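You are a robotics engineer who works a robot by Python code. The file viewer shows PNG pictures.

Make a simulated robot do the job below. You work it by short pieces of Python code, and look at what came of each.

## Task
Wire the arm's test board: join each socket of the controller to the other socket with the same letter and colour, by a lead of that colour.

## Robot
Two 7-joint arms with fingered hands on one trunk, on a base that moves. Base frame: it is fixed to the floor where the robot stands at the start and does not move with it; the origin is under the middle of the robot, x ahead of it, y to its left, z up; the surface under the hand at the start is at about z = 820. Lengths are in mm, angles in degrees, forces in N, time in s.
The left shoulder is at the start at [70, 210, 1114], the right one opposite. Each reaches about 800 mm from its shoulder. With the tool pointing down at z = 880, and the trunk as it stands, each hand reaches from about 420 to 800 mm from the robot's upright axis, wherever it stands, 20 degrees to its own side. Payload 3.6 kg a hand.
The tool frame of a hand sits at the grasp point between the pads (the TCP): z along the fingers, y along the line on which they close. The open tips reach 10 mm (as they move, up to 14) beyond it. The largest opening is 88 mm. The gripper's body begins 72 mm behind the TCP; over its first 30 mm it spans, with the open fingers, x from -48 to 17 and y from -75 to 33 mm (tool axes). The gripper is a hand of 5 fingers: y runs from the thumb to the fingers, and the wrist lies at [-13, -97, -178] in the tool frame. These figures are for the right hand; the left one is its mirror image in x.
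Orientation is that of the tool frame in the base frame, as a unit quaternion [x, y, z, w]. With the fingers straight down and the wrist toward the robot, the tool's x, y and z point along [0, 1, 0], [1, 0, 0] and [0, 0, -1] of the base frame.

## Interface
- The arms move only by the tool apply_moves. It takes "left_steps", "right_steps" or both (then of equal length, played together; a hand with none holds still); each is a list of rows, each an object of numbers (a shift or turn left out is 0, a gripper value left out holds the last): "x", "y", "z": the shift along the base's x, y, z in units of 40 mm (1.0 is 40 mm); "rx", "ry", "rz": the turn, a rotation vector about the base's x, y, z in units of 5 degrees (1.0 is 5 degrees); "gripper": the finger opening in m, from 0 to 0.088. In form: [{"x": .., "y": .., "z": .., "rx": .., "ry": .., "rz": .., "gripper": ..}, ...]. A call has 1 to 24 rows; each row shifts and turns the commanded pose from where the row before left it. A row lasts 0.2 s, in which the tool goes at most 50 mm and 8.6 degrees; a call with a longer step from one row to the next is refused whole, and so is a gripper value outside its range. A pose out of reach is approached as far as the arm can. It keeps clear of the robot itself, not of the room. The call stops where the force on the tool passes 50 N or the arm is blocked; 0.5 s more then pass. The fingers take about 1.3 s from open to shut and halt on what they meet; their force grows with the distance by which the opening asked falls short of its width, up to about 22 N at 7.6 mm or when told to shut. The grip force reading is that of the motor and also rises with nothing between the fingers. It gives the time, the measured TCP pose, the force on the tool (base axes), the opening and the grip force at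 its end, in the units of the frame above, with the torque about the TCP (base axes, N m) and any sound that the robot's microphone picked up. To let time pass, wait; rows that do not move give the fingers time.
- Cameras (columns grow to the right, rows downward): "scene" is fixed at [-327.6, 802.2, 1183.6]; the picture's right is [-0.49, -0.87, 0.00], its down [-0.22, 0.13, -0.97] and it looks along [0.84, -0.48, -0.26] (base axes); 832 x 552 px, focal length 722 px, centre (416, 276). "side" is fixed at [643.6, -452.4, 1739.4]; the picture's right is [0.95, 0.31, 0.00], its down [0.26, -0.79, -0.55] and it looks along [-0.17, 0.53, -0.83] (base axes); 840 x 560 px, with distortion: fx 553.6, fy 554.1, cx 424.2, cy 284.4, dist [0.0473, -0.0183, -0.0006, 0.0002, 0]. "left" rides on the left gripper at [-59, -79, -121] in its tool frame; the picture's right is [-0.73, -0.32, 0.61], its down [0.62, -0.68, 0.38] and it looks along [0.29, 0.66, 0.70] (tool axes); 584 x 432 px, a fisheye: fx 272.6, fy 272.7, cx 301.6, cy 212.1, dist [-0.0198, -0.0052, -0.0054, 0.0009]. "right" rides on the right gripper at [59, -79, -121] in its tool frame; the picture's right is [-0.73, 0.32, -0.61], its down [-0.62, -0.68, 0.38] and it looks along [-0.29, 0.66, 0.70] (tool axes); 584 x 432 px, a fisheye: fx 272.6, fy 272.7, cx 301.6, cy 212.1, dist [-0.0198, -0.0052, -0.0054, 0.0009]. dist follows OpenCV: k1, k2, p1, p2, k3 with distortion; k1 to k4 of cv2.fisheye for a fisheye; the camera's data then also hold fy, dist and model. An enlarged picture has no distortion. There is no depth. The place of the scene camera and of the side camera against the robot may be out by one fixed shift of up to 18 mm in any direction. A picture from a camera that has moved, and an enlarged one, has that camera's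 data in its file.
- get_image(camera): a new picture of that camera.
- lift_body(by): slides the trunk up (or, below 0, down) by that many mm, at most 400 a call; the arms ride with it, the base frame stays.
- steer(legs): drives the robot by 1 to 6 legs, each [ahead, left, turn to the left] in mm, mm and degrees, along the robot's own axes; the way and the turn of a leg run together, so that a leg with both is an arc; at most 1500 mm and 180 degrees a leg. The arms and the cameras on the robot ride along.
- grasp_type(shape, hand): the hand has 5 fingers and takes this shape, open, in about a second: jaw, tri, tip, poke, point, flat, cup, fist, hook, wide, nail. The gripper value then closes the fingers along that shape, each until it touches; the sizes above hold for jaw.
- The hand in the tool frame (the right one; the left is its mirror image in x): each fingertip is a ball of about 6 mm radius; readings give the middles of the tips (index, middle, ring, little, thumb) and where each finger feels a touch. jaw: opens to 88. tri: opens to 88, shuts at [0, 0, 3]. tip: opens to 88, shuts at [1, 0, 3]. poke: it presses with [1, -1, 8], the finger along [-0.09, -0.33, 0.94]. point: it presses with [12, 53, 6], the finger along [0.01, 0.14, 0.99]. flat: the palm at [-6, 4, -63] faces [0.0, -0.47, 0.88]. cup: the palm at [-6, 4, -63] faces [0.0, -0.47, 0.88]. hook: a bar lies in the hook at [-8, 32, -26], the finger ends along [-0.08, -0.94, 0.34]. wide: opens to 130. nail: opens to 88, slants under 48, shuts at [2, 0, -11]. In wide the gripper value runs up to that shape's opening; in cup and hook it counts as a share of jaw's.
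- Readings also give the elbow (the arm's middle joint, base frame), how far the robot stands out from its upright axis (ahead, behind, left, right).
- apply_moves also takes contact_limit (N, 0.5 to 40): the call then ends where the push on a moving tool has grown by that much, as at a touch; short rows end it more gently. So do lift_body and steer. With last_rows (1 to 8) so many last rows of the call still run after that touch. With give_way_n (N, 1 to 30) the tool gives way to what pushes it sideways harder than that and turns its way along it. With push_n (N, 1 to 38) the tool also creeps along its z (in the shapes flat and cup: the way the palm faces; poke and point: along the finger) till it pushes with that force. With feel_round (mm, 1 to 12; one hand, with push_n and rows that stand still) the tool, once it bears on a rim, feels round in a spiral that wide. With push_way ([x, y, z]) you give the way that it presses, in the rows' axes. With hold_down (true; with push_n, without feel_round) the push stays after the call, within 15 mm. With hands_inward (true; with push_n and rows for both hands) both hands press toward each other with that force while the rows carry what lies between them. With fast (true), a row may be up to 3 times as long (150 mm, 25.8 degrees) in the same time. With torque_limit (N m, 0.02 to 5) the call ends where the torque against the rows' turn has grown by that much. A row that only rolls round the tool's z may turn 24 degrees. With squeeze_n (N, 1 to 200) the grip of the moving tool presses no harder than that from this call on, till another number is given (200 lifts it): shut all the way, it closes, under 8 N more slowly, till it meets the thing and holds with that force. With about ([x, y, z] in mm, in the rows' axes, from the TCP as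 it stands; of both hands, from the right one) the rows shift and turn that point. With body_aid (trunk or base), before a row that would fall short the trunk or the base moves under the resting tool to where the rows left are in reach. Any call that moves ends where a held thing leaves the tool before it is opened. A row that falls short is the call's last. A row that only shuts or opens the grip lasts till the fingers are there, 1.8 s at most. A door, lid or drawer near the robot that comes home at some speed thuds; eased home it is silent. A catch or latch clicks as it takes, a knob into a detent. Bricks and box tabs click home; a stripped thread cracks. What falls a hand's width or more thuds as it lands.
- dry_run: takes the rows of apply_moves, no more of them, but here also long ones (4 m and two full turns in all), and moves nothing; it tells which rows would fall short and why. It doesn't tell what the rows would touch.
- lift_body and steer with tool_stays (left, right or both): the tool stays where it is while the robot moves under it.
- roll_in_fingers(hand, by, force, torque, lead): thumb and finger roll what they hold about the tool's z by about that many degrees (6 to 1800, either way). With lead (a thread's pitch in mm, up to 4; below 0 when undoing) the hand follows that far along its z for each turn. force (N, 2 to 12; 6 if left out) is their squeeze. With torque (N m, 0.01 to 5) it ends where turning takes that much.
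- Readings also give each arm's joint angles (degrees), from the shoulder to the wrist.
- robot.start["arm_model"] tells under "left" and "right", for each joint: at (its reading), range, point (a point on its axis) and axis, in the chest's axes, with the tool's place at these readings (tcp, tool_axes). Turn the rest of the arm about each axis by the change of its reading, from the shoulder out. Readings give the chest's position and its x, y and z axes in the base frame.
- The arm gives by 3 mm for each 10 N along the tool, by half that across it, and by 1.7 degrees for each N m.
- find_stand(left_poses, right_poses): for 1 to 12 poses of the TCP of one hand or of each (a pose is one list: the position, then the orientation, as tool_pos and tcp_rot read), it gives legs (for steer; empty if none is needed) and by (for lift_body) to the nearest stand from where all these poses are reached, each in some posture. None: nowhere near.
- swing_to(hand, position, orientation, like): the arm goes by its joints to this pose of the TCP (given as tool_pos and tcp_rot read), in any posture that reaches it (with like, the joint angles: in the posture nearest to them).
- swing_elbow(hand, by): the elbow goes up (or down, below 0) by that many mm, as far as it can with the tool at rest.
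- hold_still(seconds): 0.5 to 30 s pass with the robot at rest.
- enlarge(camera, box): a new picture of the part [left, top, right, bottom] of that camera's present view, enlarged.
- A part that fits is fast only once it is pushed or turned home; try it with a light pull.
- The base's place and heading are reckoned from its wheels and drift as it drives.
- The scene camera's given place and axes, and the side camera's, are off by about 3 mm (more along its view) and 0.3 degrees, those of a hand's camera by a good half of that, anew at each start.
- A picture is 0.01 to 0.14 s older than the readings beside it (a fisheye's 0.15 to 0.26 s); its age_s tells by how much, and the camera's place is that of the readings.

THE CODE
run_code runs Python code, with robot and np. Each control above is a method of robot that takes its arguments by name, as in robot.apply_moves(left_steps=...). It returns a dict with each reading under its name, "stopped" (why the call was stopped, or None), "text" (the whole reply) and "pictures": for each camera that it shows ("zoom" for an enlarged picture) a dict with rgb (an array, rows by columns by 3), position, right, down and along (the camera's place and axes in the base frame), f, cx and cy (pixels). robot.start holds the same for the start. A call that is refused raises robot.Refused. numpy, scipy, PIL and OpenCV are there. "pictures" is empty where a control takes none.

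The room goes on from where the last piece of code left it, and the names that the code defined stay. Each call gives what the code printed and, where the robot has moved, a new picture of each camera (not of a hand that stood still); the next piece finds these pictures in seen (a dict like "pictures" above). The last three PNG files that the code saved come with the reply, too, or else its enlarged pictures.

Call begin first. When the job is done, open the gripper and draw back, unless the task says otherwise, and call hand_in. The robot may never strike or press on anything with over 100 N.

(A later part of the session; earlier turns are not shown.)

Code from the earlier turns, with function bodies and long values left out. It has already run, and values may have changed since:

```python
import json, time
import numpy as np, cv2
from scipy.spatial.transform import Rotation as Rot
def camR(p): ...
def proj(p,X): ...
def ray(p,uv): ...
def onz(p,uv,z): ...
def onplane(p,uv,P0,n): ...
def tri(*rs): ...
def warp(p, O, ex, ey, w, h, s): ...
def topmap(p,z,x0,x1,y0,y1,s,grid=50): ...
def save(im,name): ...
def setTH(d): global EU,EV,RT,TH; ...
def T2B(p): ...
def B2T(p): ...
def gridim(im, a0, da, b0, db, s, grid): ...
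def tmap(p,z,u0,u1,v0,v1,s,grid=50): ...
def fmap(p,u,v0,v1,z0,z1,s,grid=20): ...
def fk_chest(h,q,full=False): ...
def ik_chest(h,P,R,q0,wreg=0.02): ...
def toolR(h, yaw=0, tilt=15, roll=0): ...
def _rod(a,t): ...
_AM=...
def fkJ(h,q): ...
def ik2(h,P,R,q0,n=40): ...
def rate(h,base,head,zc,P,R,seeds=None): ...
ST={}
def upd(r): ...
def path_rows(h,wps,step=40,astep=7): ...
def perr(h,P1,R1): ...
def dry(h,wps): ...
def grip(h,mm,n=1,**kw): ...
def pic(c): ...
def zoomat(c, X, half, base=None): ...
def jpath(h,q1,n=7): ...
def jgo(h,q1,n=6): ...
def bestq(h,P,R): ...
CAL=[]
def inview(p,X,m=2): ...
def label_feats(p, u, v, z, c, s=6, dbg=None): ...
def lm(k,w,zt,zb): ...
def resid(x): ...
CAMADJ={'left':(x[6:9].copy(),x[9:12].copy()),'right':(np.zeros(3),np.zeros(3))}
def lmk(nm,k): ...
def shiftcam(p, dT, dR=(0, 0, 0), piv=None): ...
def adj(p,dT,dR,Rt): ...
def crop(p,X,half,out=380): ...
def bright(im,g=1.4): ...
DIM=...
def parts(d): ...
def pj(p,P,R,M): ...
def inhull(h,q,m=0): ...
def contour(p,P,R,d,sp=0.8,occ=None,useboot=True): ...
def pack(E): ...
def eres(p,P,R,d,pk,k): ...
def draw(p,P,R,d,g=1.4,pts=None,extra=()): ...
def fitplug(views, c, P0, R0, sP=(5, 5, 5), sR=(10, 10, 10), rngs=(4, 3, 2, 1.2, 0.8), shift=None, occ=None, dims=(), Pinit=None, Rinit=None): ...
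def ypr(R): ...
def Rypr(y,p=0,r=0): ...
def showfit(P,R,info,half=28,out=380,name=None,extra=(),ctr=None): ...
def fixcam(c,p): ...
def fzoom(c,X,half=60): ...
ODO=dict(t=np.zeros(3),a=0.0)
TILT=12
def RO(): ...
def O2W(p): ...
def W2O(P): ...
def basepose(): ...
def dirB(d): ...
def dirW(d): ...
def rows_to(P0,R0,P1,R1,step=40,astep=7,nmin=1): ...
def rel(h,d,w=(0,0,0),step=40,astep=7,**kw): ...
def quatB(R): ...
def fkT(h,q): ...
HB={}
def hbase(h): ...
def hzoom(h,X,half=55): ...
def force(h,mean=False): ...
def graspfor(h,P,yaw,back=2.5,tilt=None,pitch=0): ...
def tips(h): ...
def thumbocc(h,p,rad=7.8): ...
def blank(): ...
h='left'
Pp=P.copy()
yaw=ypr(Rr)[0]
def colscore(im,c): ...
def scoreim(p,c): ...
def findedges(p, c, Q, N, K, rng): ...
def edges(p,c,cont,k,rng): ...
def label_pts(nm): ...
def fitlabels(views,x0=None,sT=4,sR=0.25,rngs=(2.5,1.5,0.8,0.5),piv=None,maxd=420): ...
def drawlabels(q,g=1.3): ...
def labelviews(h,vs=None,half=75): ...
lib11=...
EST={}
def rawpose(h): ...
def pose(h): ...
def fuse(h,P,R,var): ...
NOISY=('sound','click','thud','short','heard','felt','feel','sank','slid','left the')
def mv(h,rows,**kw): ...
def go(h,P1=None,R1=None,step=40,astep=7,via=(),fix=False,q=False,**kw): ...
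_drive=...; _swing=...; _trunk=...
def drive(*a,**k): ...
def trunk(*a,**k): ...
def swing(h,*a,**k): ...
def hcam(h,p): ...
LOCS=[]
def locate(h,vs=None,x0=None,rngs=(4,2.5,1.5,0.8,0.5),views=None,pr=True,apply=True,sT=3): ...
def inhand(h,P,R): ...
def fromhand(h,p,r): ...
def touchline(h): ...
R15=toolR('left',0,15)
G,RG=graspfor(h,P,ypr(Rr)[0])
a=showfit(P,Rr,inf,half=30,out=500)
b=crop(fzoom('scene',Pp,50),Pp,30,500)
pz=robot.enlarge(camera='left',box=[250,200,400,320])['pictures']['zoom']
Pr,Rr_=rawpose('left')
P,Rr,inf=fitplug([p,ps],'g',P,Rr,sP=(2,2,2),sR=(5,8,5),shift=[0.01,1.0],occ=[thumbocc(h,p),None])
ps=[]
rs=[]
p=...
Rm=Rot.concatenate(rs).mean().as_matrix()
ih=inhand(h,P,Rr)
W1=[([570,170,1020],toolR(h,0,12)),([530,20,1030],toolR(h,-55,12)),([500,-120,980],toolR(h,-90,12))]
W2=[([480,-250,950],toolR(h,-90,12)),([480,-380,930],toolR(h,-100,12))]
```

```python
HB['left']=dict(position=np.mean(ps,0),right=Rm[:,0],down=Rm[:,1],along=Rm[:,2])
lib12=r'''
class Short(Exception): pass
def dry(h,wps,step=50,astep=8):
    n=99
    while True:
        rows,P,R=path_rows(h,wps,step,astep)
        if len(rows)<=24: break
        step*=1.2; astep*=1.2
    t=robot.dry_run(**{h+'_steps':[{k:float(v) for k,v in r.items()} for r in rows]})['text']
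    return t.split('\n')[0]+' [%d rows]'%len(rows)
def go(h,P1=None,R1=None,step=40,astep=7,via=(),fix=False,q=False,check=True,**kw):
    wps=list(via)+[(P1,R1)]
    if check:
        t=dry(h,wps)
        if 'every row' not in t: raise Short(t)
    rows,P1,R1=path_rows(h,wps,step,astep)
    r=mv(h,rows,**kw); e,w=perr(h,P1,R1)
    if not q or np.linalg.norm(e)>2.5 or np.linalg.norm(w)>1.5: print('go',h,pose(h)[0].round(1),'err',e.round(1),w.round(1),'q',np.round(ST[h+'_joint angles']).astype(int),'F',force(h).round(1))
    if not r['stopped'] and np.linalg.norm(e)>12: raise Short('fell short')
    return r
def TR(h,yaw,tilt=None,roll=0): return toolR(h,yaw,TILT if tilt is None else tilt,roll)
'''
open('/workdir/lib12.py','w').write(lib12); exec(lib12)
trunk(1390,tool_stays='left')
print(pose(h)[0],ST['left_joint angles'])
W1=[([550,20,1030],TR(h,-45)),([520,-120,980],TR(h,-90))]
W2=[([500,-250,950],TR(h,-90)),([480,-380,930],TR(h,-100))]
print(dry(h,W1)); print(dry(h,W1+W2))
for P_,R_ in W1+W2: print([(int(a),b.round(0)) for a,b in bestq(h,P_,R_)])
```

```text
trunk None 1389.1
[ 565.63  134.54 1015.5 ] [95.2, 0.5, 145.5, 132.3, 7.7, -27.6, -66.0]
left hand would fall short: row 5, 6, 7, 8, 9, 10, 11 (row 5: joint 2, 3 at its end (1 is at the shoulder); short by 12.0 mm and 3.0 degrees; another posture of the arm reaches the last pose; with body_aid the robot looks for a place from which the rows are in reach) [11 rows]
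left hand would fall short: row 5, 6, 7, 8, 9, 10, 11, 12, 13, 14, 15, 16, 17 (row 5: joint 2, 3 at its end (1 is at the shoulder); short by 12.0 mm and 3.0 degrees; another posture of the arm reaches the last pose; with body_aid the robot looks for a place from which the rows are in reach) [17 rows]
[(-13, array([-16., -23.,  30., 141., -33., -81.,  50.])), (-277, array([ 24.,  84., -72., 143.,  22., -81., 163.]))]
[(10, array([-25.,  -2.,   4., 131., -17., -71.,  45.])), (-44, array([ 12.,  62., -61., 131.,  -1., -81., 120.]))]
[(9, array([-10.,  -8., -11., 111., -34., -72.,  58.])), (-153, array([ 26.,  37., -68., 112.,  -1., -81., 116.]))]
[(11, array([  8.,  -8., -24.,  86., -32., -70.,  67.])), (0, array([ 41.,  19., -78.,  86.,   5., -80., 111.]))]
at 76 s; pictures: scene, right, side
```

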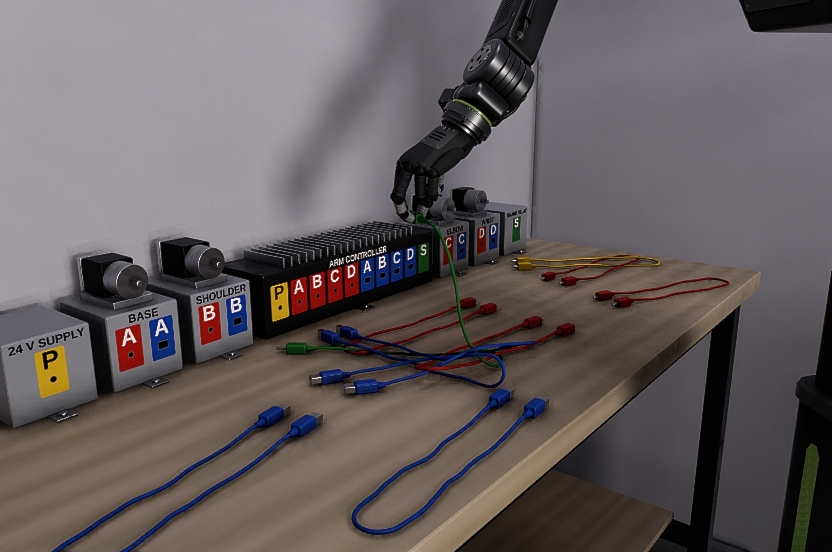

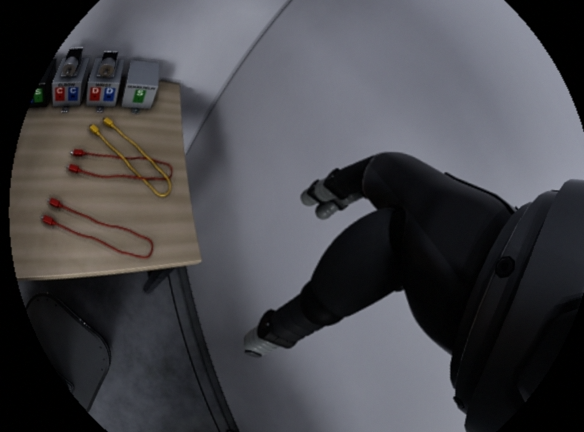

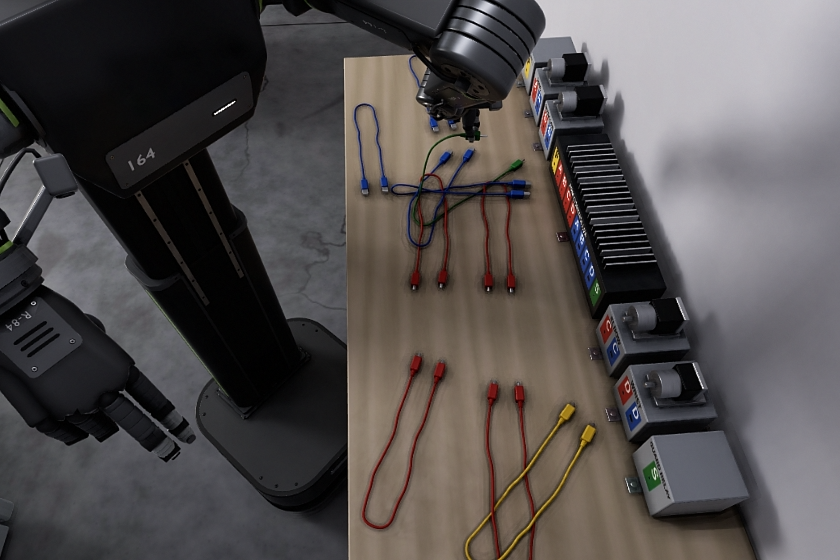

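```python
UP=[[90,30,135,90,0,0,-40]]
def rateup(h,base,head,zc,P,R):
    o=rate(h,base,head,zc,P,R,seeds=UP)[0]; q=o[1]; rg=_AM[h]['rg']
    return o
t0=time.time()
for head in (-45,-70,-90):
  for zc in (1330,1400):
    print('head',head,'zc',zc,'dv=-300..400')
    for u,z,yaw in ((755,866,0),(650,833,-90),(450,833,-90),(650,833,45),(600,833,90),(450,833,90),(550,833,180),(550,980,0),(550,980,-90)):
        print('   ',u,z,yaw,[int(max(-9,rateup('left',(88,0),head,zc,[u,dv,z],TR('left',yaw))[0])) for dv in range(-300,401,100)])
print(time.time()-t0)
```

```text
head -45 zc 1330 dv=-300..400
    755 866 0 [-9, -9, 15, 15, 17, 6, 0, -9]
    650 833 -90 [-9, -9, 1, 7, 12, 3, -9, 1]
    450 833 -90 [-9, -9, -9, -9, -9, -9, 5, 15]
    650 833 45 [-9, -9, -9, 14, 19, 21, 17, 18]
    600 833 90 [-9, -9, -9, 4, 8, 10, 9, 3]
    450 833 90 [-9, -9, -9, 3, 7, 6, -9, -9]
    550 833 180 [2, 5, 4, 1, -5, -9, -9, -9]
    550 980 0 [-9, -9, -9, -9, -9, 6, 12, 19]
    550 980 -90 [-9, -9, -9, -7, -9, 9, 12, 6]
head -45 zc 1400 dv=-300..400
    755 866 0 [-9, -9, -9, 23, 25, 16, 9, 28]
    650 833 -90 [5, -9, 1, 7, 14, 17, 16, 25]
    450 833 -90 [-9, -9, -9, -9, -9, 1, 9, 11]
    650 833 45 [-9, -9, -9, 5, 18, 23, 24, 22]
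    600 833 90 [-9, -9, -9, 0, 5, 6, 3, -9]
    450 833 90 [-9, 4, 2, 5, 11, 12, 11, 11]
    550 833 180 [10, 9, 8, 2, -7, -9, -9, -9]
    550 980 0 [-9, -9, -9, -9, -9, 3, 10, 10]
    550 980 -90 [-9, -9, -9, 0, -9, -9, 8, 13]
head -70 zc 1330 dv=-300..400
    755 866 0 [-9, 17, 24, 7, -9, -9, -9, 29]
    650 833 -90 [7, 10, 14, 13, 6, 5, 13, 13]
    450 833 -90 [-9, -9, -9, -9, -9, -9, 3, 13]
    650 833 45 [-9, 0, 12, 17, 11, 2, -9, 28]
    600 833 90 [-9, -9, 4, 7, 6, 2, 22, -9]
    450 833 90 [4, 6, 5, 2, -9, 27, 33, 37]
    550 833 180 [0, -9, 18, 17, 11, 6, -9, -9]
    550 980 0 [0, 0, -9, -8, 4, 8, 18, 34]
    550 980 -90 [-9, -7, -9, -9, -9, -9, -9, -5]
head -70 zc 1400 dv=-300..400
    755 866 0 [-9, -9, 27, 20, 4, -9, -9, -9]
    650 833 -90 [11, 11, 13, 16, 19, 26, 30, -9]
    450 833 -90 [-9, -9, -9, -9, -5, 2, 9, 18]
    650 833 45 [-9, -9, 7, 15, 18, 18, 16, -9]
    600 833 90 [-9, -9, 0, 3, 2, -3, -9, -9]
    450 833 90 [3, 8, 8, 6, -9, -4, 27, 24]
    550 833 180 [4, -9, 9, 17, 13, 3, -9, -9]
    550 980 0 [2, 1, -9, -9, -9, -9, 11, 43]
    550 980 -90 [-9, 0, 5, -9, 0, 4, 4, 7]
head -90 zc 1330 dv=-300..400
    755 866 0 [5, 23, 5, -9, -9, 36, 35, -9]
    650 833 -90 [19, 19, 19, 15, 16, 20, 7, -9]
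    450 833 -90 [-9, -9, -9, -9, -9, -9, 2, -9]
    650 833 45 [-9, 6, 12, 5, 27, 32, 32, -9]
    600 833 90 [-9, -3, 1, 23, 29, 23, -6, -9]
    450 833 90 [4, 3, -9, 24, 31, 38, 29, 9]
    550 833 180 [-9, 19, 17, 11, 6, -5, -9, -9]
    550 980 0 [13, 4, 5, 6, 8, 17, 31, 37]
    550 980 -90 [10, 2, -9, -9, -9, -9, 0, 2]
head -90 zc 1400 dv=-300..400
    755 866 0 [-9, 18, 23, 6, -9, -9, -9, -9]
    650 833 -90 [20, 19, 18, 18, 19, 26, -9, -9]
    450 833 -90 [-9, -9, -9, -9, -9, 0, 9, -9]
    650 833 45 [-9, -9, 8, 10, 2, 24, -9, -9]
    600 833 90 [-9, -9, -9, -9, 20, 2, -9, -9]
    450 833 90 [3, 4, 1, 13, 26, 30, 16, -9]
    550 833 180 [-9, 8, 17, 14, 5, -9, -9, -9]
    550 980 0 [15, 1, -9, -9, -9, 27, 41, 30]
    550 980 -90 [9, 10, 5, 2, 0, 2, 5, -9]
7.824714183807373
at 76 s; pictures: none, as the robot has not moved
```

```python
lib13=r'''
def _zero(h):
    m=_AM[h]; R=np.eye(3); t=np.zeros(3); P=[];A=[]
    for i in range(7):
        p=m['pt'][i]; P.append(R@p+t); A.append(R@m['ax'][i]); Ri=_rod(m['ax'][i],np.radians(-m['at'][i])); t=t+R@(p-Ri@p); R=R@Ri
    return np.array(P),np.array(A),R@m['tcp']+t,R@m['A']
Z0={h:_zero(h) for h in _AM}
def _rodv(a,t):
    K=np.array([[0,-a[2],a[1]],[a[2],0,-a[0]],[-a[1],a[0],0]]); t=np.asarray(t)[...,None,None]
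    return np.eye(3)+np.sin(t)*K+(1-np.cos(t))*(K@K)
def _ang(a,p,q):
    p=p-(p@a)[...,None]*a; q=q-(q@a)[...,None]*a
    return np.arctan2(np.cross(p,q)@a,(p*q).sum(-1))
def _dec(M,a1,a2,a3,sg):
    # M = R(a1,t1) R(a2,t2) R(a3,t3)
    w=M@a3; A=a1@a3-(a1@a2)*(a2@a3); B=a1@np.cross(a2,a3); C=w@a1-(a1@a2)*(a2@a3)
    t2=np.arctan2(B,A)+sg*np.arccos(np.clip(C/np.hypot(A,B),-1,1)); R2=_rodv(a2,t2)
    t1=_ang(a1,R2@a3,w); R1=_rodv(a1,t1); R3=np.swapaxes(R1@R2,-1,-2)@M
    e=np.cross(a3,[.3,.5,.8]); t3=_ang(a3,np.broadcast_to(e,w.shape),R3@e)
    return np.degrees(np.stack([t1,(t2+np.pi)%(2*np.pi)-np.pi,t3],-1))
_Q4=np.linspace(2,144,143); _D4={}
for _h in _AM:
    P_,A_,_,_=Z0[_h]; _D4[_h]=np.linalg.norm(_rodv(A_[3],np.radians(_Q4))@(P_[5]-P_[3])+P_[3]-P_[1],axis=1)
PSI=np.radians(np.arange(0,360,4.))
def ikall(h,Pc,Rc):
    P_,A_,t0,R0=Z0[h]; G=Rc@R0.T; Wp=Pc+G@(P_[5]-t0); s=Wp-P_[1]; d=np.linalg.norm(s); D=_D4[h]; i0=int(np.argmax(D))
    if d>D[i0] or d<D[-1]: return None,None
    q4=np.interp(-d,-D[i0:],_Q4[i0:]); R4=_rod(A_[3],np.radians(q4)); w0=R4@(P_[5]-P_[3])+P_[3]-P_[1]; w0/=np.linalg.norm(w0); s=s/d
    ax=np.cross(w0,s); Ra=_rod(ax/np.linalg.norm(ax),np.arctan2(np.linalg.norm(ax),w0@s)); M=_rodv(s,PSI)@Ra
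    Mw=np.swapaxes(M@R4,-1,-2)@G; rg=_AM[h]['rg']; out=[]
    for s1 in (1,-1):
        qa=_dec(M,A_[0],A_[1],A_[2],s1)
        for s2 in (1,-1): out.append(np.c_[qa,np.full(len(PSI),q4),_dec(Mw,A_[4],A_[5],A_[6],s2)])
    Q=np.vstack(out); mg=np.minimum(Q-rg[:,0],rg[:,1]-Q); mg[:,3]=min(144-q4,(q4-25)*0.8)
    return Q,mg.min(1)
def fam(Q): return (Q[:,2]>70)&(Q[:,1]<80)&(Q[:,0]>10)&(np.abs(Q[:,4])<140)
def margin(h,st,P,R,f=fam):
    u,v,head,zc=st; Rb=_rod(np.array([0,0,1.]),np.radians(head))
    Q,mg=ikall(h,Rb.T@(np.array(P,float)-[u,v,zc]),Rb.T@R)
    if Q is None: return -50,None
    ok=f(Q)
    if not ok.any(): return -40,None
    i=np.flatnonzero(ok)[np.argmax(mg[ok])]; return mg[i],Q[i]
def stand(): return tuple(basepose())+(ST['chest position'][2]+ODO['t'][2],)
def findstand(h,poses,vs=np.arange(-350,451,50),heads=(-30,-45,-60,-75,-90),zs=(1270,1335,1400),us=(85,0),top=4):
    res=[]; s=1 if h=='left' else -1
    for u in us:
      for v in vs:
        for hd in heads:
          for z in zs:
            m=99
            for P,R in poses:
                m=min(m,margin(h,(u,v,s*hd,z),P,R)[0])
                if m<0: break
            res.append((round(float(m),1),u,int(v),s*hd,z))
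    res.sort(reverse=True); return res[:top]
'''
open('/workdir/lib13.py','w').write(lib13); exec(lib13)
print(margin('left',stand(),*pose('left')),ST['left_joint angles'])
t0=time.time()
for head in (-45,-70,-90):
  for zc in (1330,1400):
    print('head',head,'zc',zc,'dv=-300..500')
    for u,z,yaw in ((755,866,0),(650,833,-90),(450,833,-90),(650,833,45),(600,833,90),(450,833,90),(550,833,180),(550,980,0),(550,980,-90)):
        print('   ',u,z,yaw,[int(max(-9,margin('left',(88,0,head,zc),[u,dv,z],TR('left',yaw))[0])) for dv in range(-300,501,100)])
print(time.time()-t0)
u,v,hd=basepose(); Rb=Rot.from_euler('z',hd,degrees=True).as_matrix()
Pr,Rr_=pose('right'); zc=ST['chest position'][2]
Rh=Rb@Rot.from_euler('y',30,degrees=True).as_matrix()@Rb.T@Rr_
WP=[(Rb@[330,-300,0]+[u,v,zc-300],Rr_),(Rb@[230,-320,0]+[u,v,zc-560],Rh),(Rb@[150,-320,0]+[u,v,zc-730],Rh)]
print([w[0].round(0) for w in WP],dry('right',WP))
```

```text
(np.float64(9.703732621122827), array([ 83.7 , -13.3 , 135.4 , 131.95, -19.89, -28.99, -26.52])) [95.2, 0.5, 145.5, 132.3, 7.7, -27.6, -66.0]
head -45 zc 1330 dv=-300..500
    755 866 0 [-9, -9, 3, 17, 21, 27, 35, 26, 0]
    650 833 -90 [0, 0, 4, 9, 13, 10, 3, 2, -9]
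    450 833 -90 [-9, -9, -9, -8, -3, -3, -9, -9, -9]
    650 833 45 [-9, -9, -3, 15, 19, 25, 26, 26, 2]
    600 833 90 [-9, -9, 0, 6, 9, 11, 10, 5, -9]
    450 833 90 [-9, -1, 0, 3, 9, 14, 13, 12, 9]
    550 833 180 [3, 5, 5, 1, 0, -2, -7, -9, -9]
    550 980 0 [-8, -9, -9, -8, 0, 8, 12, 23, 39]
    550 980 -90 [-9, -9, -9, 0, 2, 9, 18, 15, -5]
head -45 zc 1400 dv=-300..500
    755 866 0 [-9, -9, -9, 5, 20, 24, 20, 4, -9]
    650 833 -90 [2, 3, 6, 11, 18, 21, 16, 1, -9]
    450 833 -90 [-9, -9, -9, -5, 2, 2, -4, -9, -9]
    650 833 45 [-9, -9, -9, -3, 17, 21, 18, 0, -9]
    600 833 90 [-9, -9, -9, 3, 7, 8, 5, -9, -9]
    450 833 90 [-9, 6, 3, 5, 11, 14, 14, 11, 1]
    550 833 180 [6, 10, 8, 2, 0, -5, -9, -9, -9]
    550 980 0 [-3, -9, -9, -6, 0, 10, 19, 26, 33]
    550 980 -90 [-9, -9, -8, 0, -3, 20, 21, 7, -9]
head -70 zc 1330 dv=-300..500
    755 866 0 [-9, 12, 29, 31, 33, 30, 27, -6, -9]
    650 833 -90 [10, 12, 15, 14, 9, 0, -9, -9, -9]
    450 833 -90 [-9, -9, -7, -2, -1, -9, -9, -9, -9]
    650 833 45 [-9, 2, 14, 18, 20, 18, 16, -9, -9]
    600 833 90 [-9, 0, 4, 6, 6, 3, -1, -9, -9]
    450 833 90 [5, 6, 7, 7, 6, 3, 0, -9, -9]
    550 833 180 [8, 1, -2, -7, -9, -9, -9, -9, -9]
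    550 980 0 [1, 0, 3, 9, 4, 8, 18, 15, -9]
    550 980 -90 [-4, 0, -9, -9, 6, -3, -9, -9, -9]
head -70 zc 1400 dv=-300..500
    755 866 0 [-9, -9, 15, 27, 31, 28, 17, -9, -9]
    650 833 -90 [13, 14, 16, 20, 21, 9, -9, -9, -9]
    450 833 -90 [-7, -7, -4, -1, 3, -4, -9, -9, -9]
    650 833 45 [-9, -9, 9, 16, 18, 19, 14, -9, -9]
    600 833 90 [-9, -9, 3, 4, 3, 1, -9, -9, -9]
    450 833 90 [6, 8, 9, 7, 5, 4, 1, -9, -9]
    550 833 180 [12, 3, -2, -8, -9, -9, -9, -9, -9]
    550 980 0 [4, 2, 4, 8, 13, 19, 15, 3, -9]
    550 980 -90 [-2, 0, 5, 0, 0, -9, -9, -9, -9]
head -90 zc 1330 dv=-300..500
    755 866 0 [-8, 24, 27, 25, 22, 4, -9, -9, -9]
    650 833 -90 [21, 21, 18, 13, -3, -9, -9, -9, -9]
    450 833 -90 [-1, -4, -3, -3, -2, -9, -9, -9, -9]
    650 833 45 [-9, 7, 12, 12, 10, 4, -9, -9, -9]
    600 833 90 [-5, 0, 1, -1, -6, -9, -9, -9, -9]
    450 833 90 [3, 4, 2, 0, -5, -9, -9, -9, -9]
    550 833 180 [0, -5, -9, -9, -9, -9, -9, -9, -9]
    550 980 0 [14, 16, 12, 6, 8, 17, -9, -9, -9]
    550 980 -90 [11, 2, -9, -1, -9, -9, -9, -9, -9]
head -90 zc 1400 dv=-300..500
    755 866 0 [-9, 4, 22, 26, 25, -9, -9, -9, -9]
    650 833 -90 [22, 21, 21, 21, -9, -9, -9, -9, -9]
    450 833 -90 [0, -1, -1, 0, -5, -9, -9, -9, -9]
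    650 833 45 [-9, -9, 10, 11, 10, -9, -9, -9, -9]
    600 833 90 [-9, -2, -2, -3, -6, -9, -9, -9, -9]
    450 833 90 [4, 3, 1, 0, -4, -9, -9, -9, -9]
    550 833 180 [2, -6, -9, -9, -9, -9, -9, -9, -9]
    550 980 0 [15, 15, 16, 17, 19, 9, -9, -9, -9]
    550 980 -90 [9, 11, 6, 1, -9, -9, -9, -9, -9]
1.1914381980895996
[array([ 109., -496., 1089.]), array([  24., -439.,  829.]), array([ -33., -383.,  659.])] right hand would fall short: row 1, 2, 3, 4, 5, 6, 7, 8, 9 (row 1: joint 4 at its end (1 is at the shoulder); short by 9.0 mm and 0.0 degrees; another posture of the arm reaches the last pose; with body_aid the robot looks for a place from which the rows are in reach) [16 rows]
at 76 s; pictures: scene, side
```

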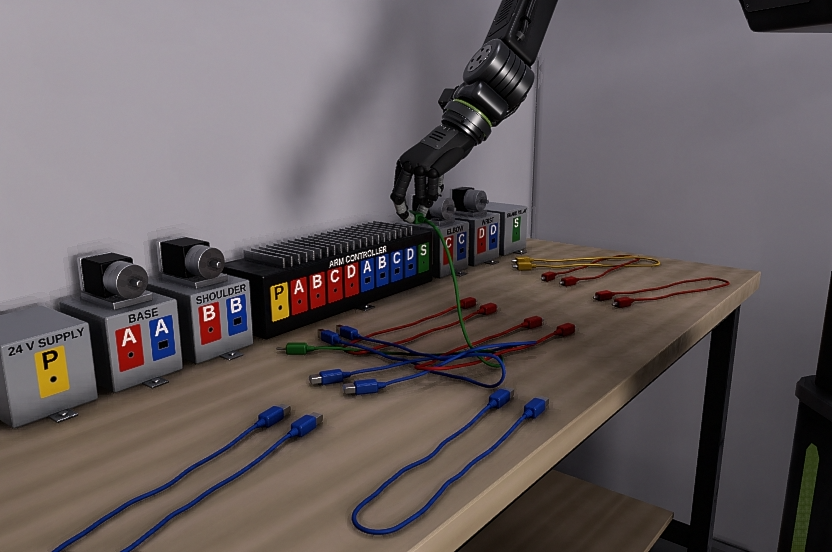

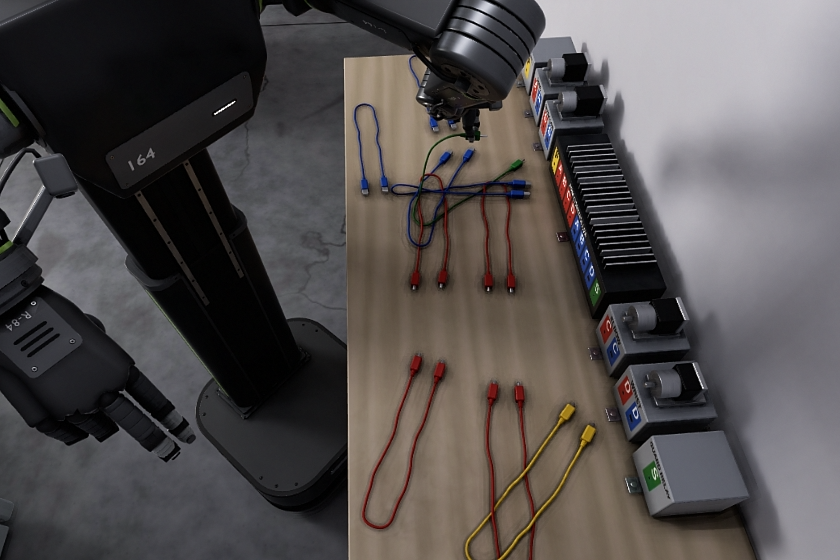

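```python
WP=[(Rb@[440,-270,0]+[u,v,zc-350],Rr_),(Rb@[340,-310,0]+[u,v,zc-600],Rh),(Rb@[170,-320,0]+[u,v,zc-730],Rh)]
print([w[0].round(0) for w in WP],dry('right',WP))
grip('right',10)
go('right',*WP[-1],via=WP[:-1])
print(B2T(ST['right_elbow']),ST['stands out'])
print(findstand('left',[pose('left'),([550,20,1030],TR(h,-45)),([520,-120,980],TR(h,-70)),([520,-250,950],TR(h,-80)),([520,-380,950],TR(h,-80))],us=(85,0,-60),top=8))
```

```text
[array([ 207., -553., 1039.]), array([ 109., -510.,  789.]), array([ -19., -397.,  659.])] every row is in reach [17 rows]
go right [ -17.1 -398.1  659.2] err [-1.4  1.3 -0.1] [-0.1 -0.2 -0.2] q [  16   40 -100   56   10  -16   89] F [ 0.5 -0.1  0.3]
[ -88.17 -413.94 1147.5 ] [448.0, 267.0, 501.0, 450.0]
[(22.9, -60, 0, -90, 1400), (22.9, -60, -50, -90, 1400), (22.8, -60, 100, -90, 1400), (22.2, -60, 50, -90, 1400), (21.6, -60, 150, -90, 1335), (19.2, -60, 100, -90, 1335), (19.1, -60, -250, -75, 1335), (18.6, -60, 200, -90, 1270)]
at 84 s; pictures: scene, right, side
```

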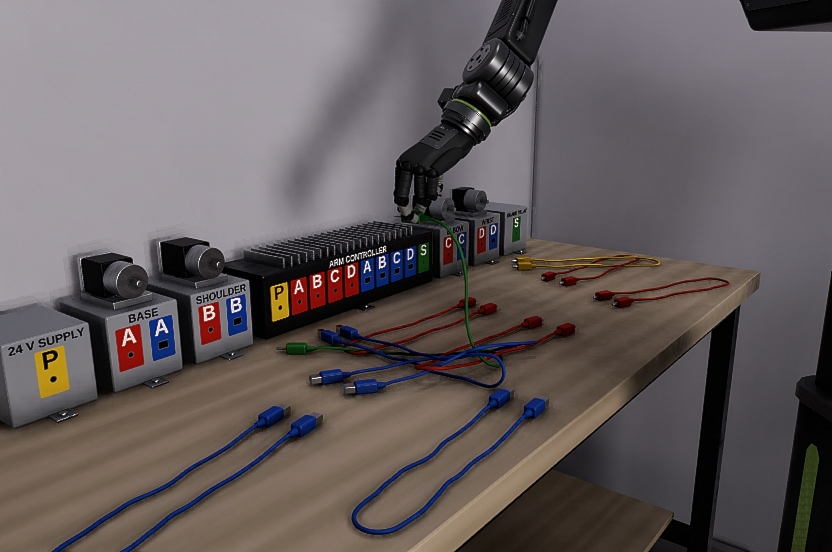

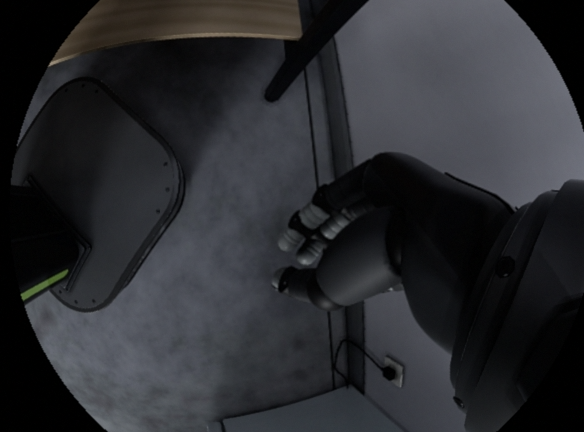

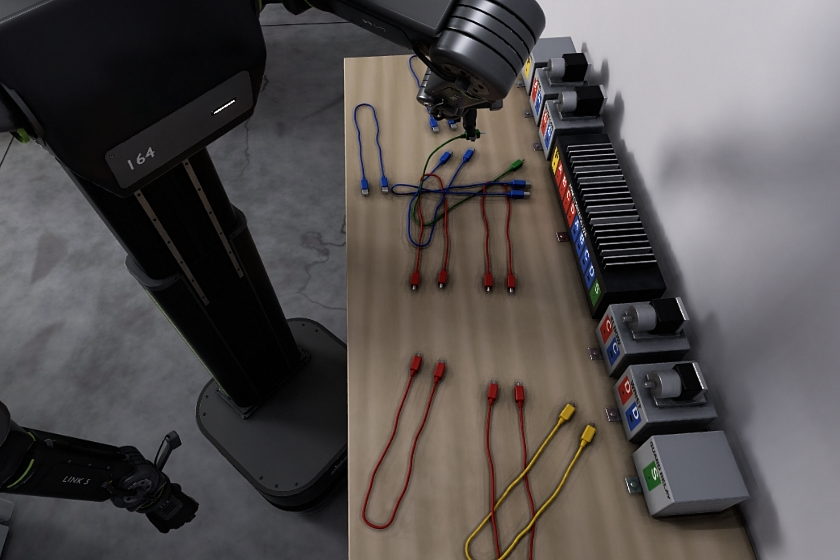

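```python
print(ST['left_gripper_width'],ST['left_finger_force'],ST['left_fingertips'],touchline(h),force(h))
pr=seen['right']
for uv,z in (((345,387),0),((272,98),0),((312,120),0),((328,340),0),((222,420),0),((222,420),300),((345,387),300)): print(uv,z,B2T(onz(pr,uv,z)))
for uv in ((348,385),(222,420)): print(B2T(onplane(pr,uv,T2B([0,-790,0]),EV)))
P,Rr=fromhand(h,*ih)
p=hzoom(h,P,50); ps=fzoom('scene',P,50); pd=fzoom('side',P,50)
save(np.hstack([draw(crop(q,P,35,450),P,Rr,DIM['g']) for q in (p,ps,pd)]),'fit.png')
```

```text
9.4 21.8 [[-1.4, 9.6, 3.3], [9.9, 7.1, 2.3], [20.9, -4.2, -54.6], [31.0, -5.3, -59.4], [-1.6, -9.8, 1.8]] ['left_touch: [[0.2, 8.5, 2.4], [7.8, 5.4, 4.0], -, -, [-0.4, -7.0, 1.8]]'] [0.21 0.24 0.1 ]
(345, 387) 0 [-755.59 -773.7    -0.  ]
(272, 98) 0 [ 353.27 -596.5     0.  ]
(312, 120) 0 [ 277.63 -728.39    0.  ]
(328, 340) 0 [-491.86 -712.44    0.  ]
(222, 420) 0 [-754.52 -263.76    0.  ]
(222, 420) 300 [-464.26 -296.86  300.  ]
(345, 387) 300 [-464.93 -615.69  300.  ]
[-754.28 -790.     -3.7 ]
[3859.95 -790.   4769.42]
at 84 s; pictures: fit.png
```

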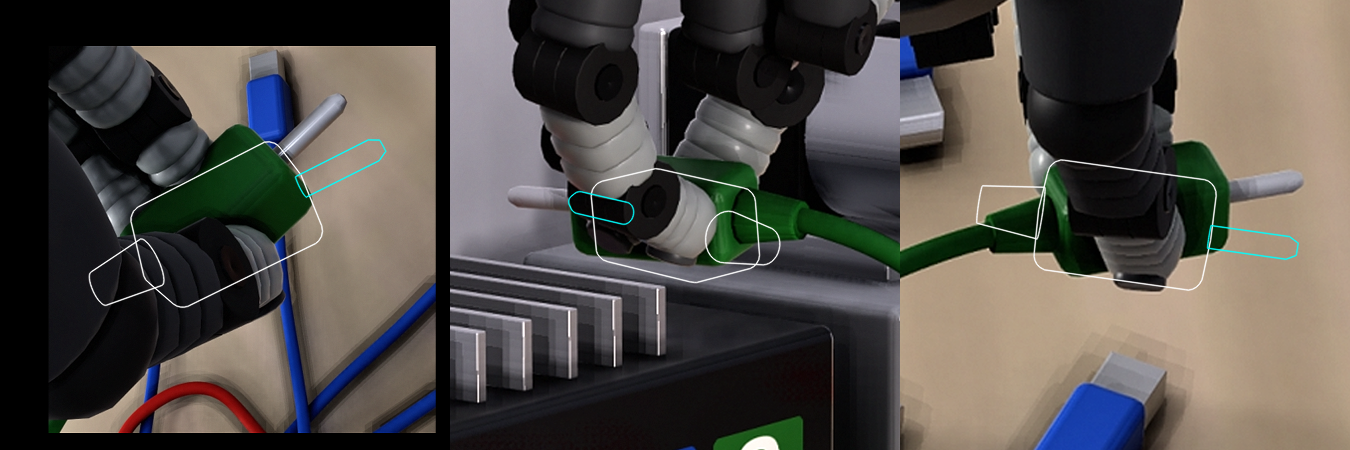

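```python
def gstate(h): 
    t=np.array(ST[h+'_fingertips'])[[0,1,4]]
    print('t',ST['time'],'w',ST[h+'_gripper_width'],'F',ST[h+'_finger_force'],t.tolist(),touchline(h))
ims=[]
def snap(): 
    P,Rr=fromhand(h,*ih); ims.append(draw(crop(hzoom(h,P,50),P,30,330),P,Rr,DIM['g']))
upd(robot.hold_still(seconds=3)); gstate(h); snap()
grip(h,0,n=3,squeeze_n=12); gstate(h); snap()
upd(robot.hold_still(seconds=4)); gstate(h); snap()
grip(h,0,n=3,squeeze_n=7); gstate(h); snap()
save(np.hstack(ims),'fit.png')
```

```text
t 86.7 w 6.4 F 22.1 [[-8.8, 7.4, 3.0], [4.9, 10.2, 2.4], [-0.5, -11.5, 1.9]] ['left_touch: [[-9.4, 6.1, 3.2], [2.9, 8.0, 2.4], -, -, [-1.4, -7.8, 2.0]]']
t 87.8 w 7.9 F 12.3 [[-7.5, 9.0, 4.3], [8.2, 8.7, 2.7], [-1.9, -10.8, 0.8]] ['left_touch: [[-6.7, 8.6, 3.4], [8.2, 6.4, 2.7], -, -, [-2.0, -7.0, 2.8]]']
t 91.9 w 9.9 F 11.6 [[-8.2, 7.5, 3.2], [8.5, 9.5, 1.9], [0.1, -11.4, 2.5]] ['left_touch: [[-7.8, 7.7, 3.2], [8.0, 8.1, 2.3], -, -, [-0.5, -7.0, 1.6]]']
t 92.6 w 9.8 F 8.2 [[-7.3, 8.4, 2.5], [8.1, 10.6, 1.9], [2.3, -12.2, 2.1]] ['left_touch: [[-7.7, 7.2, 3.1], [8.9, 8.2, 3.7], -, -, [1.9, -7.0, 3.3]]']
at 93 s; pictures: scene, side, fit.png
```

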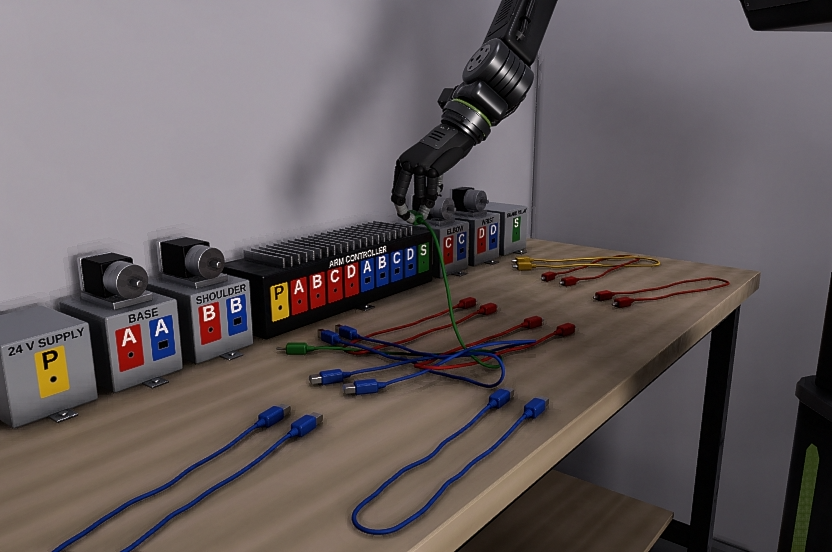

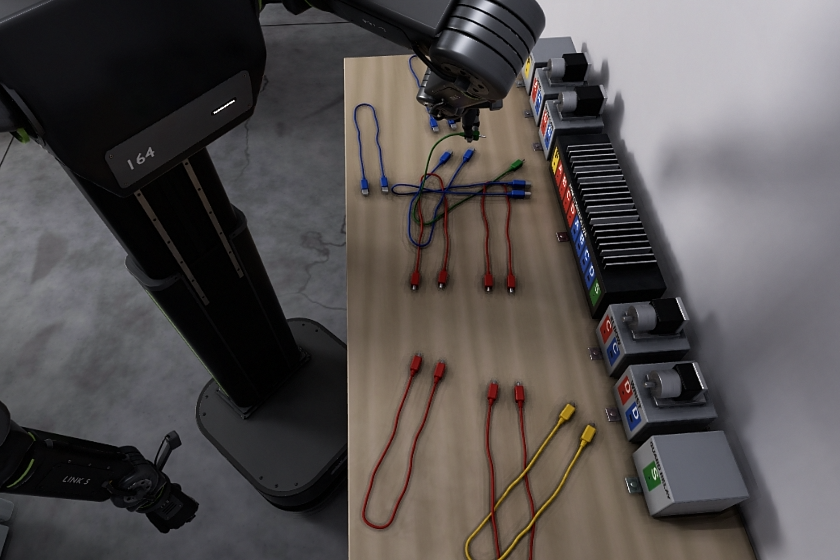

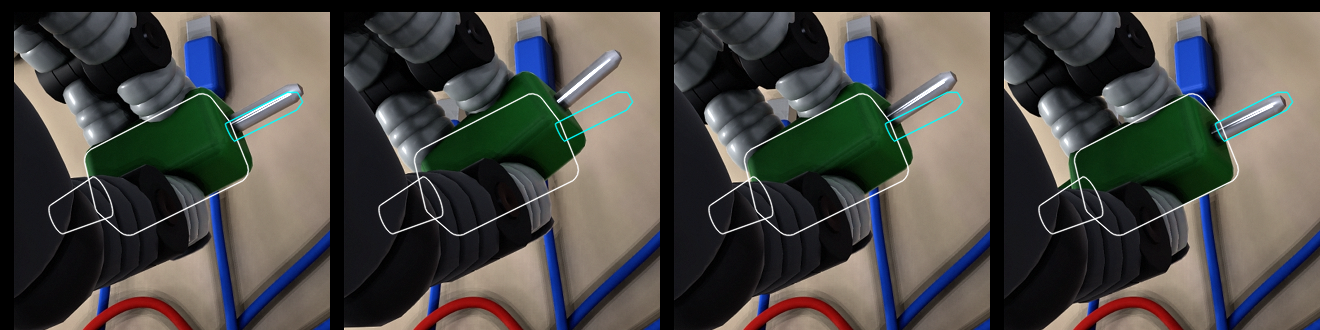

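```python
ims=[]
for i in range(3):
    upd(robot.hold_still(seconds=1)); gstate(h); snap()
grip(h,10,n=3,squeeze_n=200); gstate(h); snap()
for i in range(4):
    upd(robot.hold_still(seconds=1.5)); gstate(h); snap()
save(np.vstack([np.hstack(ims[:4]),np.hstack(ims[4:])]),'fit.png')
```

```text
t 93.6 w 10.1 F 6.5 [[-7.0, 8.5, 4.2], [7.7, 10.3, 2.3], [1.4, -11.3, 2.9]] ['left_touch: [[-7.1, 6.5, 2.3], [8.7, 8.2, 2.9], -, -, [0.4, -6.7, 1.6]]']
t 94.6 w 9.1 F 6.9 [[-7.0, 8.5, 4.2], [6.7, 9.9, 2.3], [0.1, -12.3, 2.4]] ['left_touch: [[-6.5, 7.0, 3.1], [6.9, 8.3, 2.1], -, -, [1.0, -7.6, 3.2]]']
t 95.6 w 9.1 F 7.3 [[-7.0, 8.5, 4.2], [6.7, 9.9, 2.3], [0.1, -12.3, 2.4]] ['left_touch: [[-7.6, 7.5, 4.1], [6.2, 8.2, 1.4], -, -, [-0.1, -8.2, 3.1]]']
t 96.8 w 11.0 F 0.0 [[-7.0, 9.4, 2.9], [7.0, 11.2, 3.0], [-0.1, -14.5, 2.2]] ['left_touch: [[-6.7, 6.6, 2.9], [7.1, 8.9, 3.3], -, -, [0.3, -8.8, 2.7]]']
t 98.7 w 10.4 F 0.0 [[-7.4, 9.2, 4.1], [7.8, 10.7, 1.2], [0.9, -12.8, 1.4]] ['left_touch: [[-6.8, 7.1, 3.0], [8.1, 8.0, 1.9], -, -, [-0.3, -8.2, 2.1]]']
t 100.3 w 9.9 F 0.2 [[-6.7, 8.8, 3.5], [8.7, 9.9, 2.4], [0.6, -13.2, 2.8]] ['left_touch: [[-7.1, 7.7, 2.8], [8.1, 8.1, 1.9], -, -, [0.6, -7.4, 2.5]]']
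t 101.9 w 10.9 F 5.2 [[-6.7, 8.8, 3.5], [7.4, 10.4, 1.8], [0.8, -11.5, 1.6]] ['left_touch: [[-7.7, 6.8, 2.6], [7.0, 9.0, 2.3], -, -, [-0.4, -7.6, 2.8]]']
t 103.4 w 10.5 F 2.3 [[-7.3, 9.2, 3.3], [8.5, 10.9, 2.2], [0.1, -11.3, 1.8]] ['left_touch: [[-6.7, 7.3, 4.9], [7.5, 9.2, 2.3], -, -, [0.4, -6.5, 2.2]]']
at 103 s; pictures: scene, side, fit.png
```

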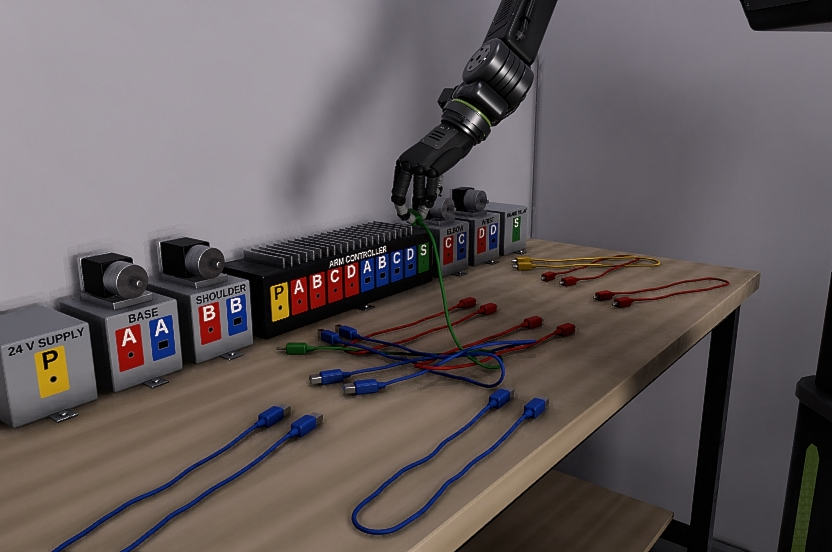

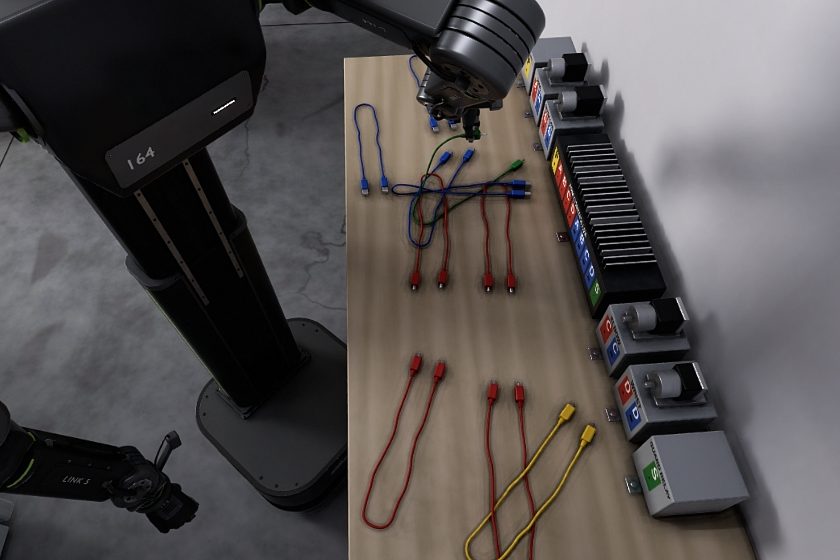

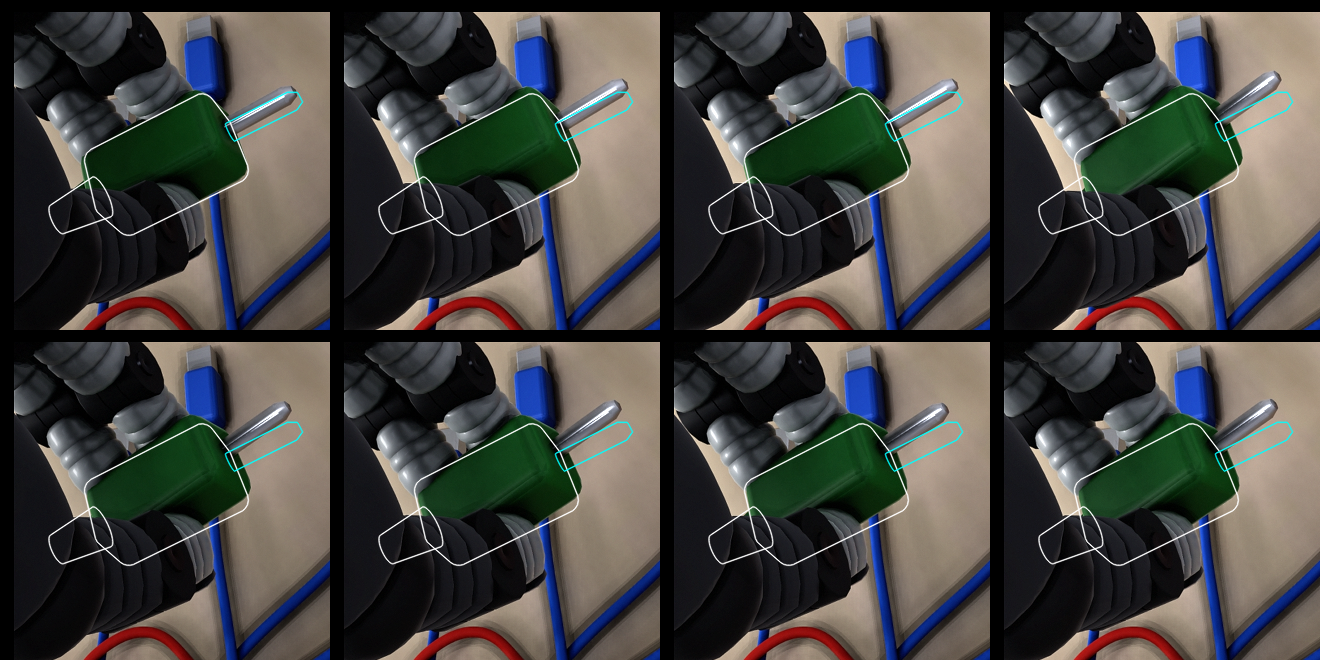

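```python
grip(h,0,n=2,squeeze_n=8); gstate(h)
drive(-50,-50,-45,tool_stays='left')
drive(-50,-50,-85,tool_stays='left')
print(pose(h)[0],ST['left_joint angles']); gstate(h)
go(h,[520,-110,970],TR(h,-70),via=[([550,20,1020],TR(h,-45))],step=20,astep=5); gstate(h)
blank()
```

```text
t 104.3 w 7.4 F 8.0 [[-7.9, 7.7, 2.9], [6.8, 9.8, 2.2], [0.3, -11.5, 3.0]] ['left_touch: [[-8.4, 6.5, 3.7], [8.4, 8.5, 2.5], -, -, [0.7, -7.3, 2.8]]']
drive None [-49.7 -48.  -45.1]
drive None [-52.5 -49.8 -85.5]
[ 570.5   128.82 1016.8 ] [107.3, 71.3, 120.0, 102.3, -21.0, -18.1, -64.9]
t 114.0 w 7.2 F 7.8 [[-7.9, 7.7, 2.9], [6.8, 9.8, 2.2], [1.2, -12.1, 3.3]] ['left_touch: [[-8.2, 6.4, 3.6], [8.0, 7.0, 4.2], -, -, [-0.3, -7.5, 3.6]]']
go left [ 520.3 -110.9  970.8] err [-0.3  0.9 -0.8] [0.  0.  0.2] q [ 84  39 146 120  -5 -58 -95] F [ 0.   0.1 -0.7]
t 117.4 w 7.2 F 7.6 [[-7.9, 7.7, 2.9], [6.8, 9.8, 2.2], [0.1, -12.3, 3.5]] ['left_touch: [[-8.1, 7.2, 3.9], [6.9, 7.9, 2.4], -, -, [0.2, -7.5, 3.3]]']
at 117 s; pictures: scene, right, left, side, blank.png
```

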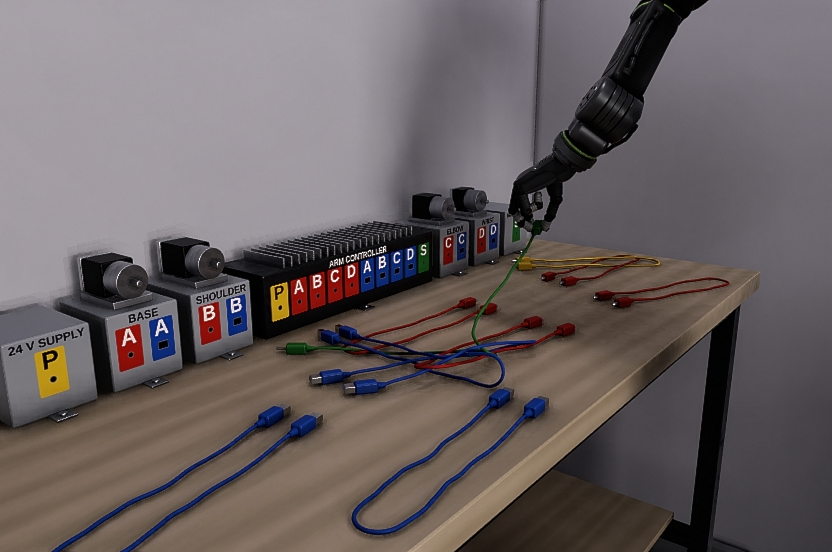

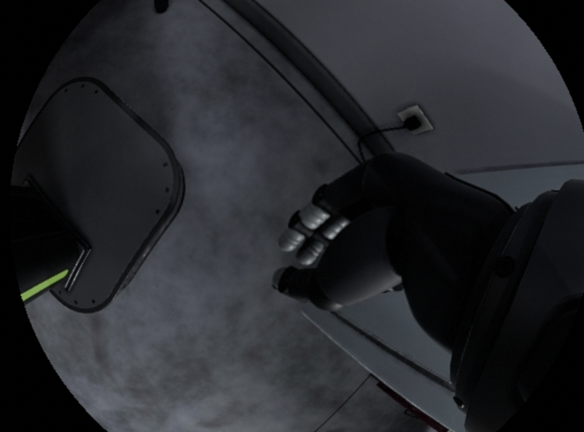

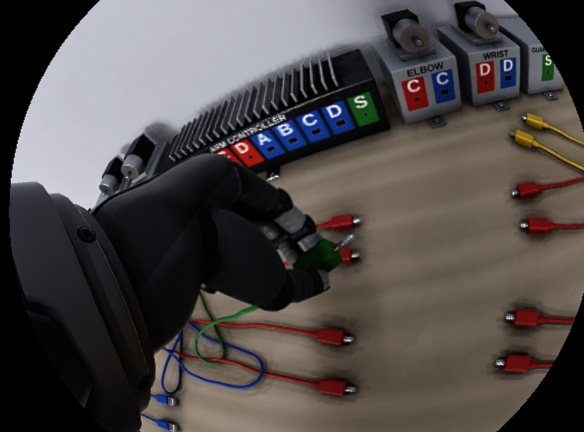

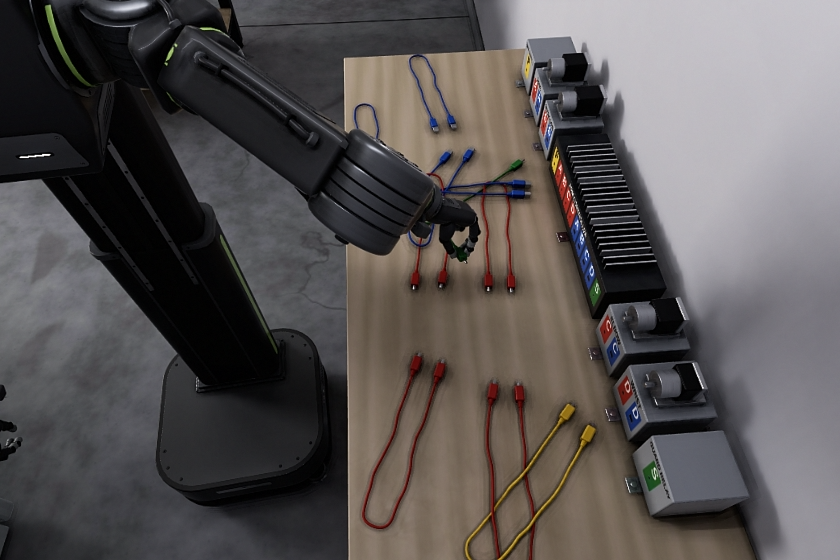

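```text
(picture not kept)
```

```python
def heap(X=(560,130,835),half=150,cam='scene'): return bright(fzoom(cam,X,half)['rgb'],1.3)
ims=[]
for P_ in ([515,-180,975],[510,-240,980]):
    go(h,P_,TR(h,-80),step=10,astep=5,contact_limit=4); ims.append(heap())
gstate(h)
save(np.hstack(ims),'heap.png')
```

```text
go left [ 514.6 -179.3  975. ] err [ 0.4 -0.7  0. ] [-0.2  0.1 -0.1] q [ 87  30 145 120  -4 -56 -98] F [ 0.6 -1.1  0. ]
go left [ 509.5 -239.6  979.9] err [ 0.5 -0.4  0.1] [ 0.1 -0.  -0.1] q [ 92  23 146 118   0 -47 -98] F [-0.1 -0.8 -0.2]
t 124.5 w 7.8 F 7.9 [[-7.9, 7.7, 2.9], [6.8, 9.8, 2.2], [0.4, -11.5, 3.1]] ['left_touch: [[-8.0, 7.7, 4.3], [8.1, 7.5, 2.7], -, -, [-0.4, -6.5, 2.8]]']
at 125 s; pictures: scene, left, side, heap.png
```

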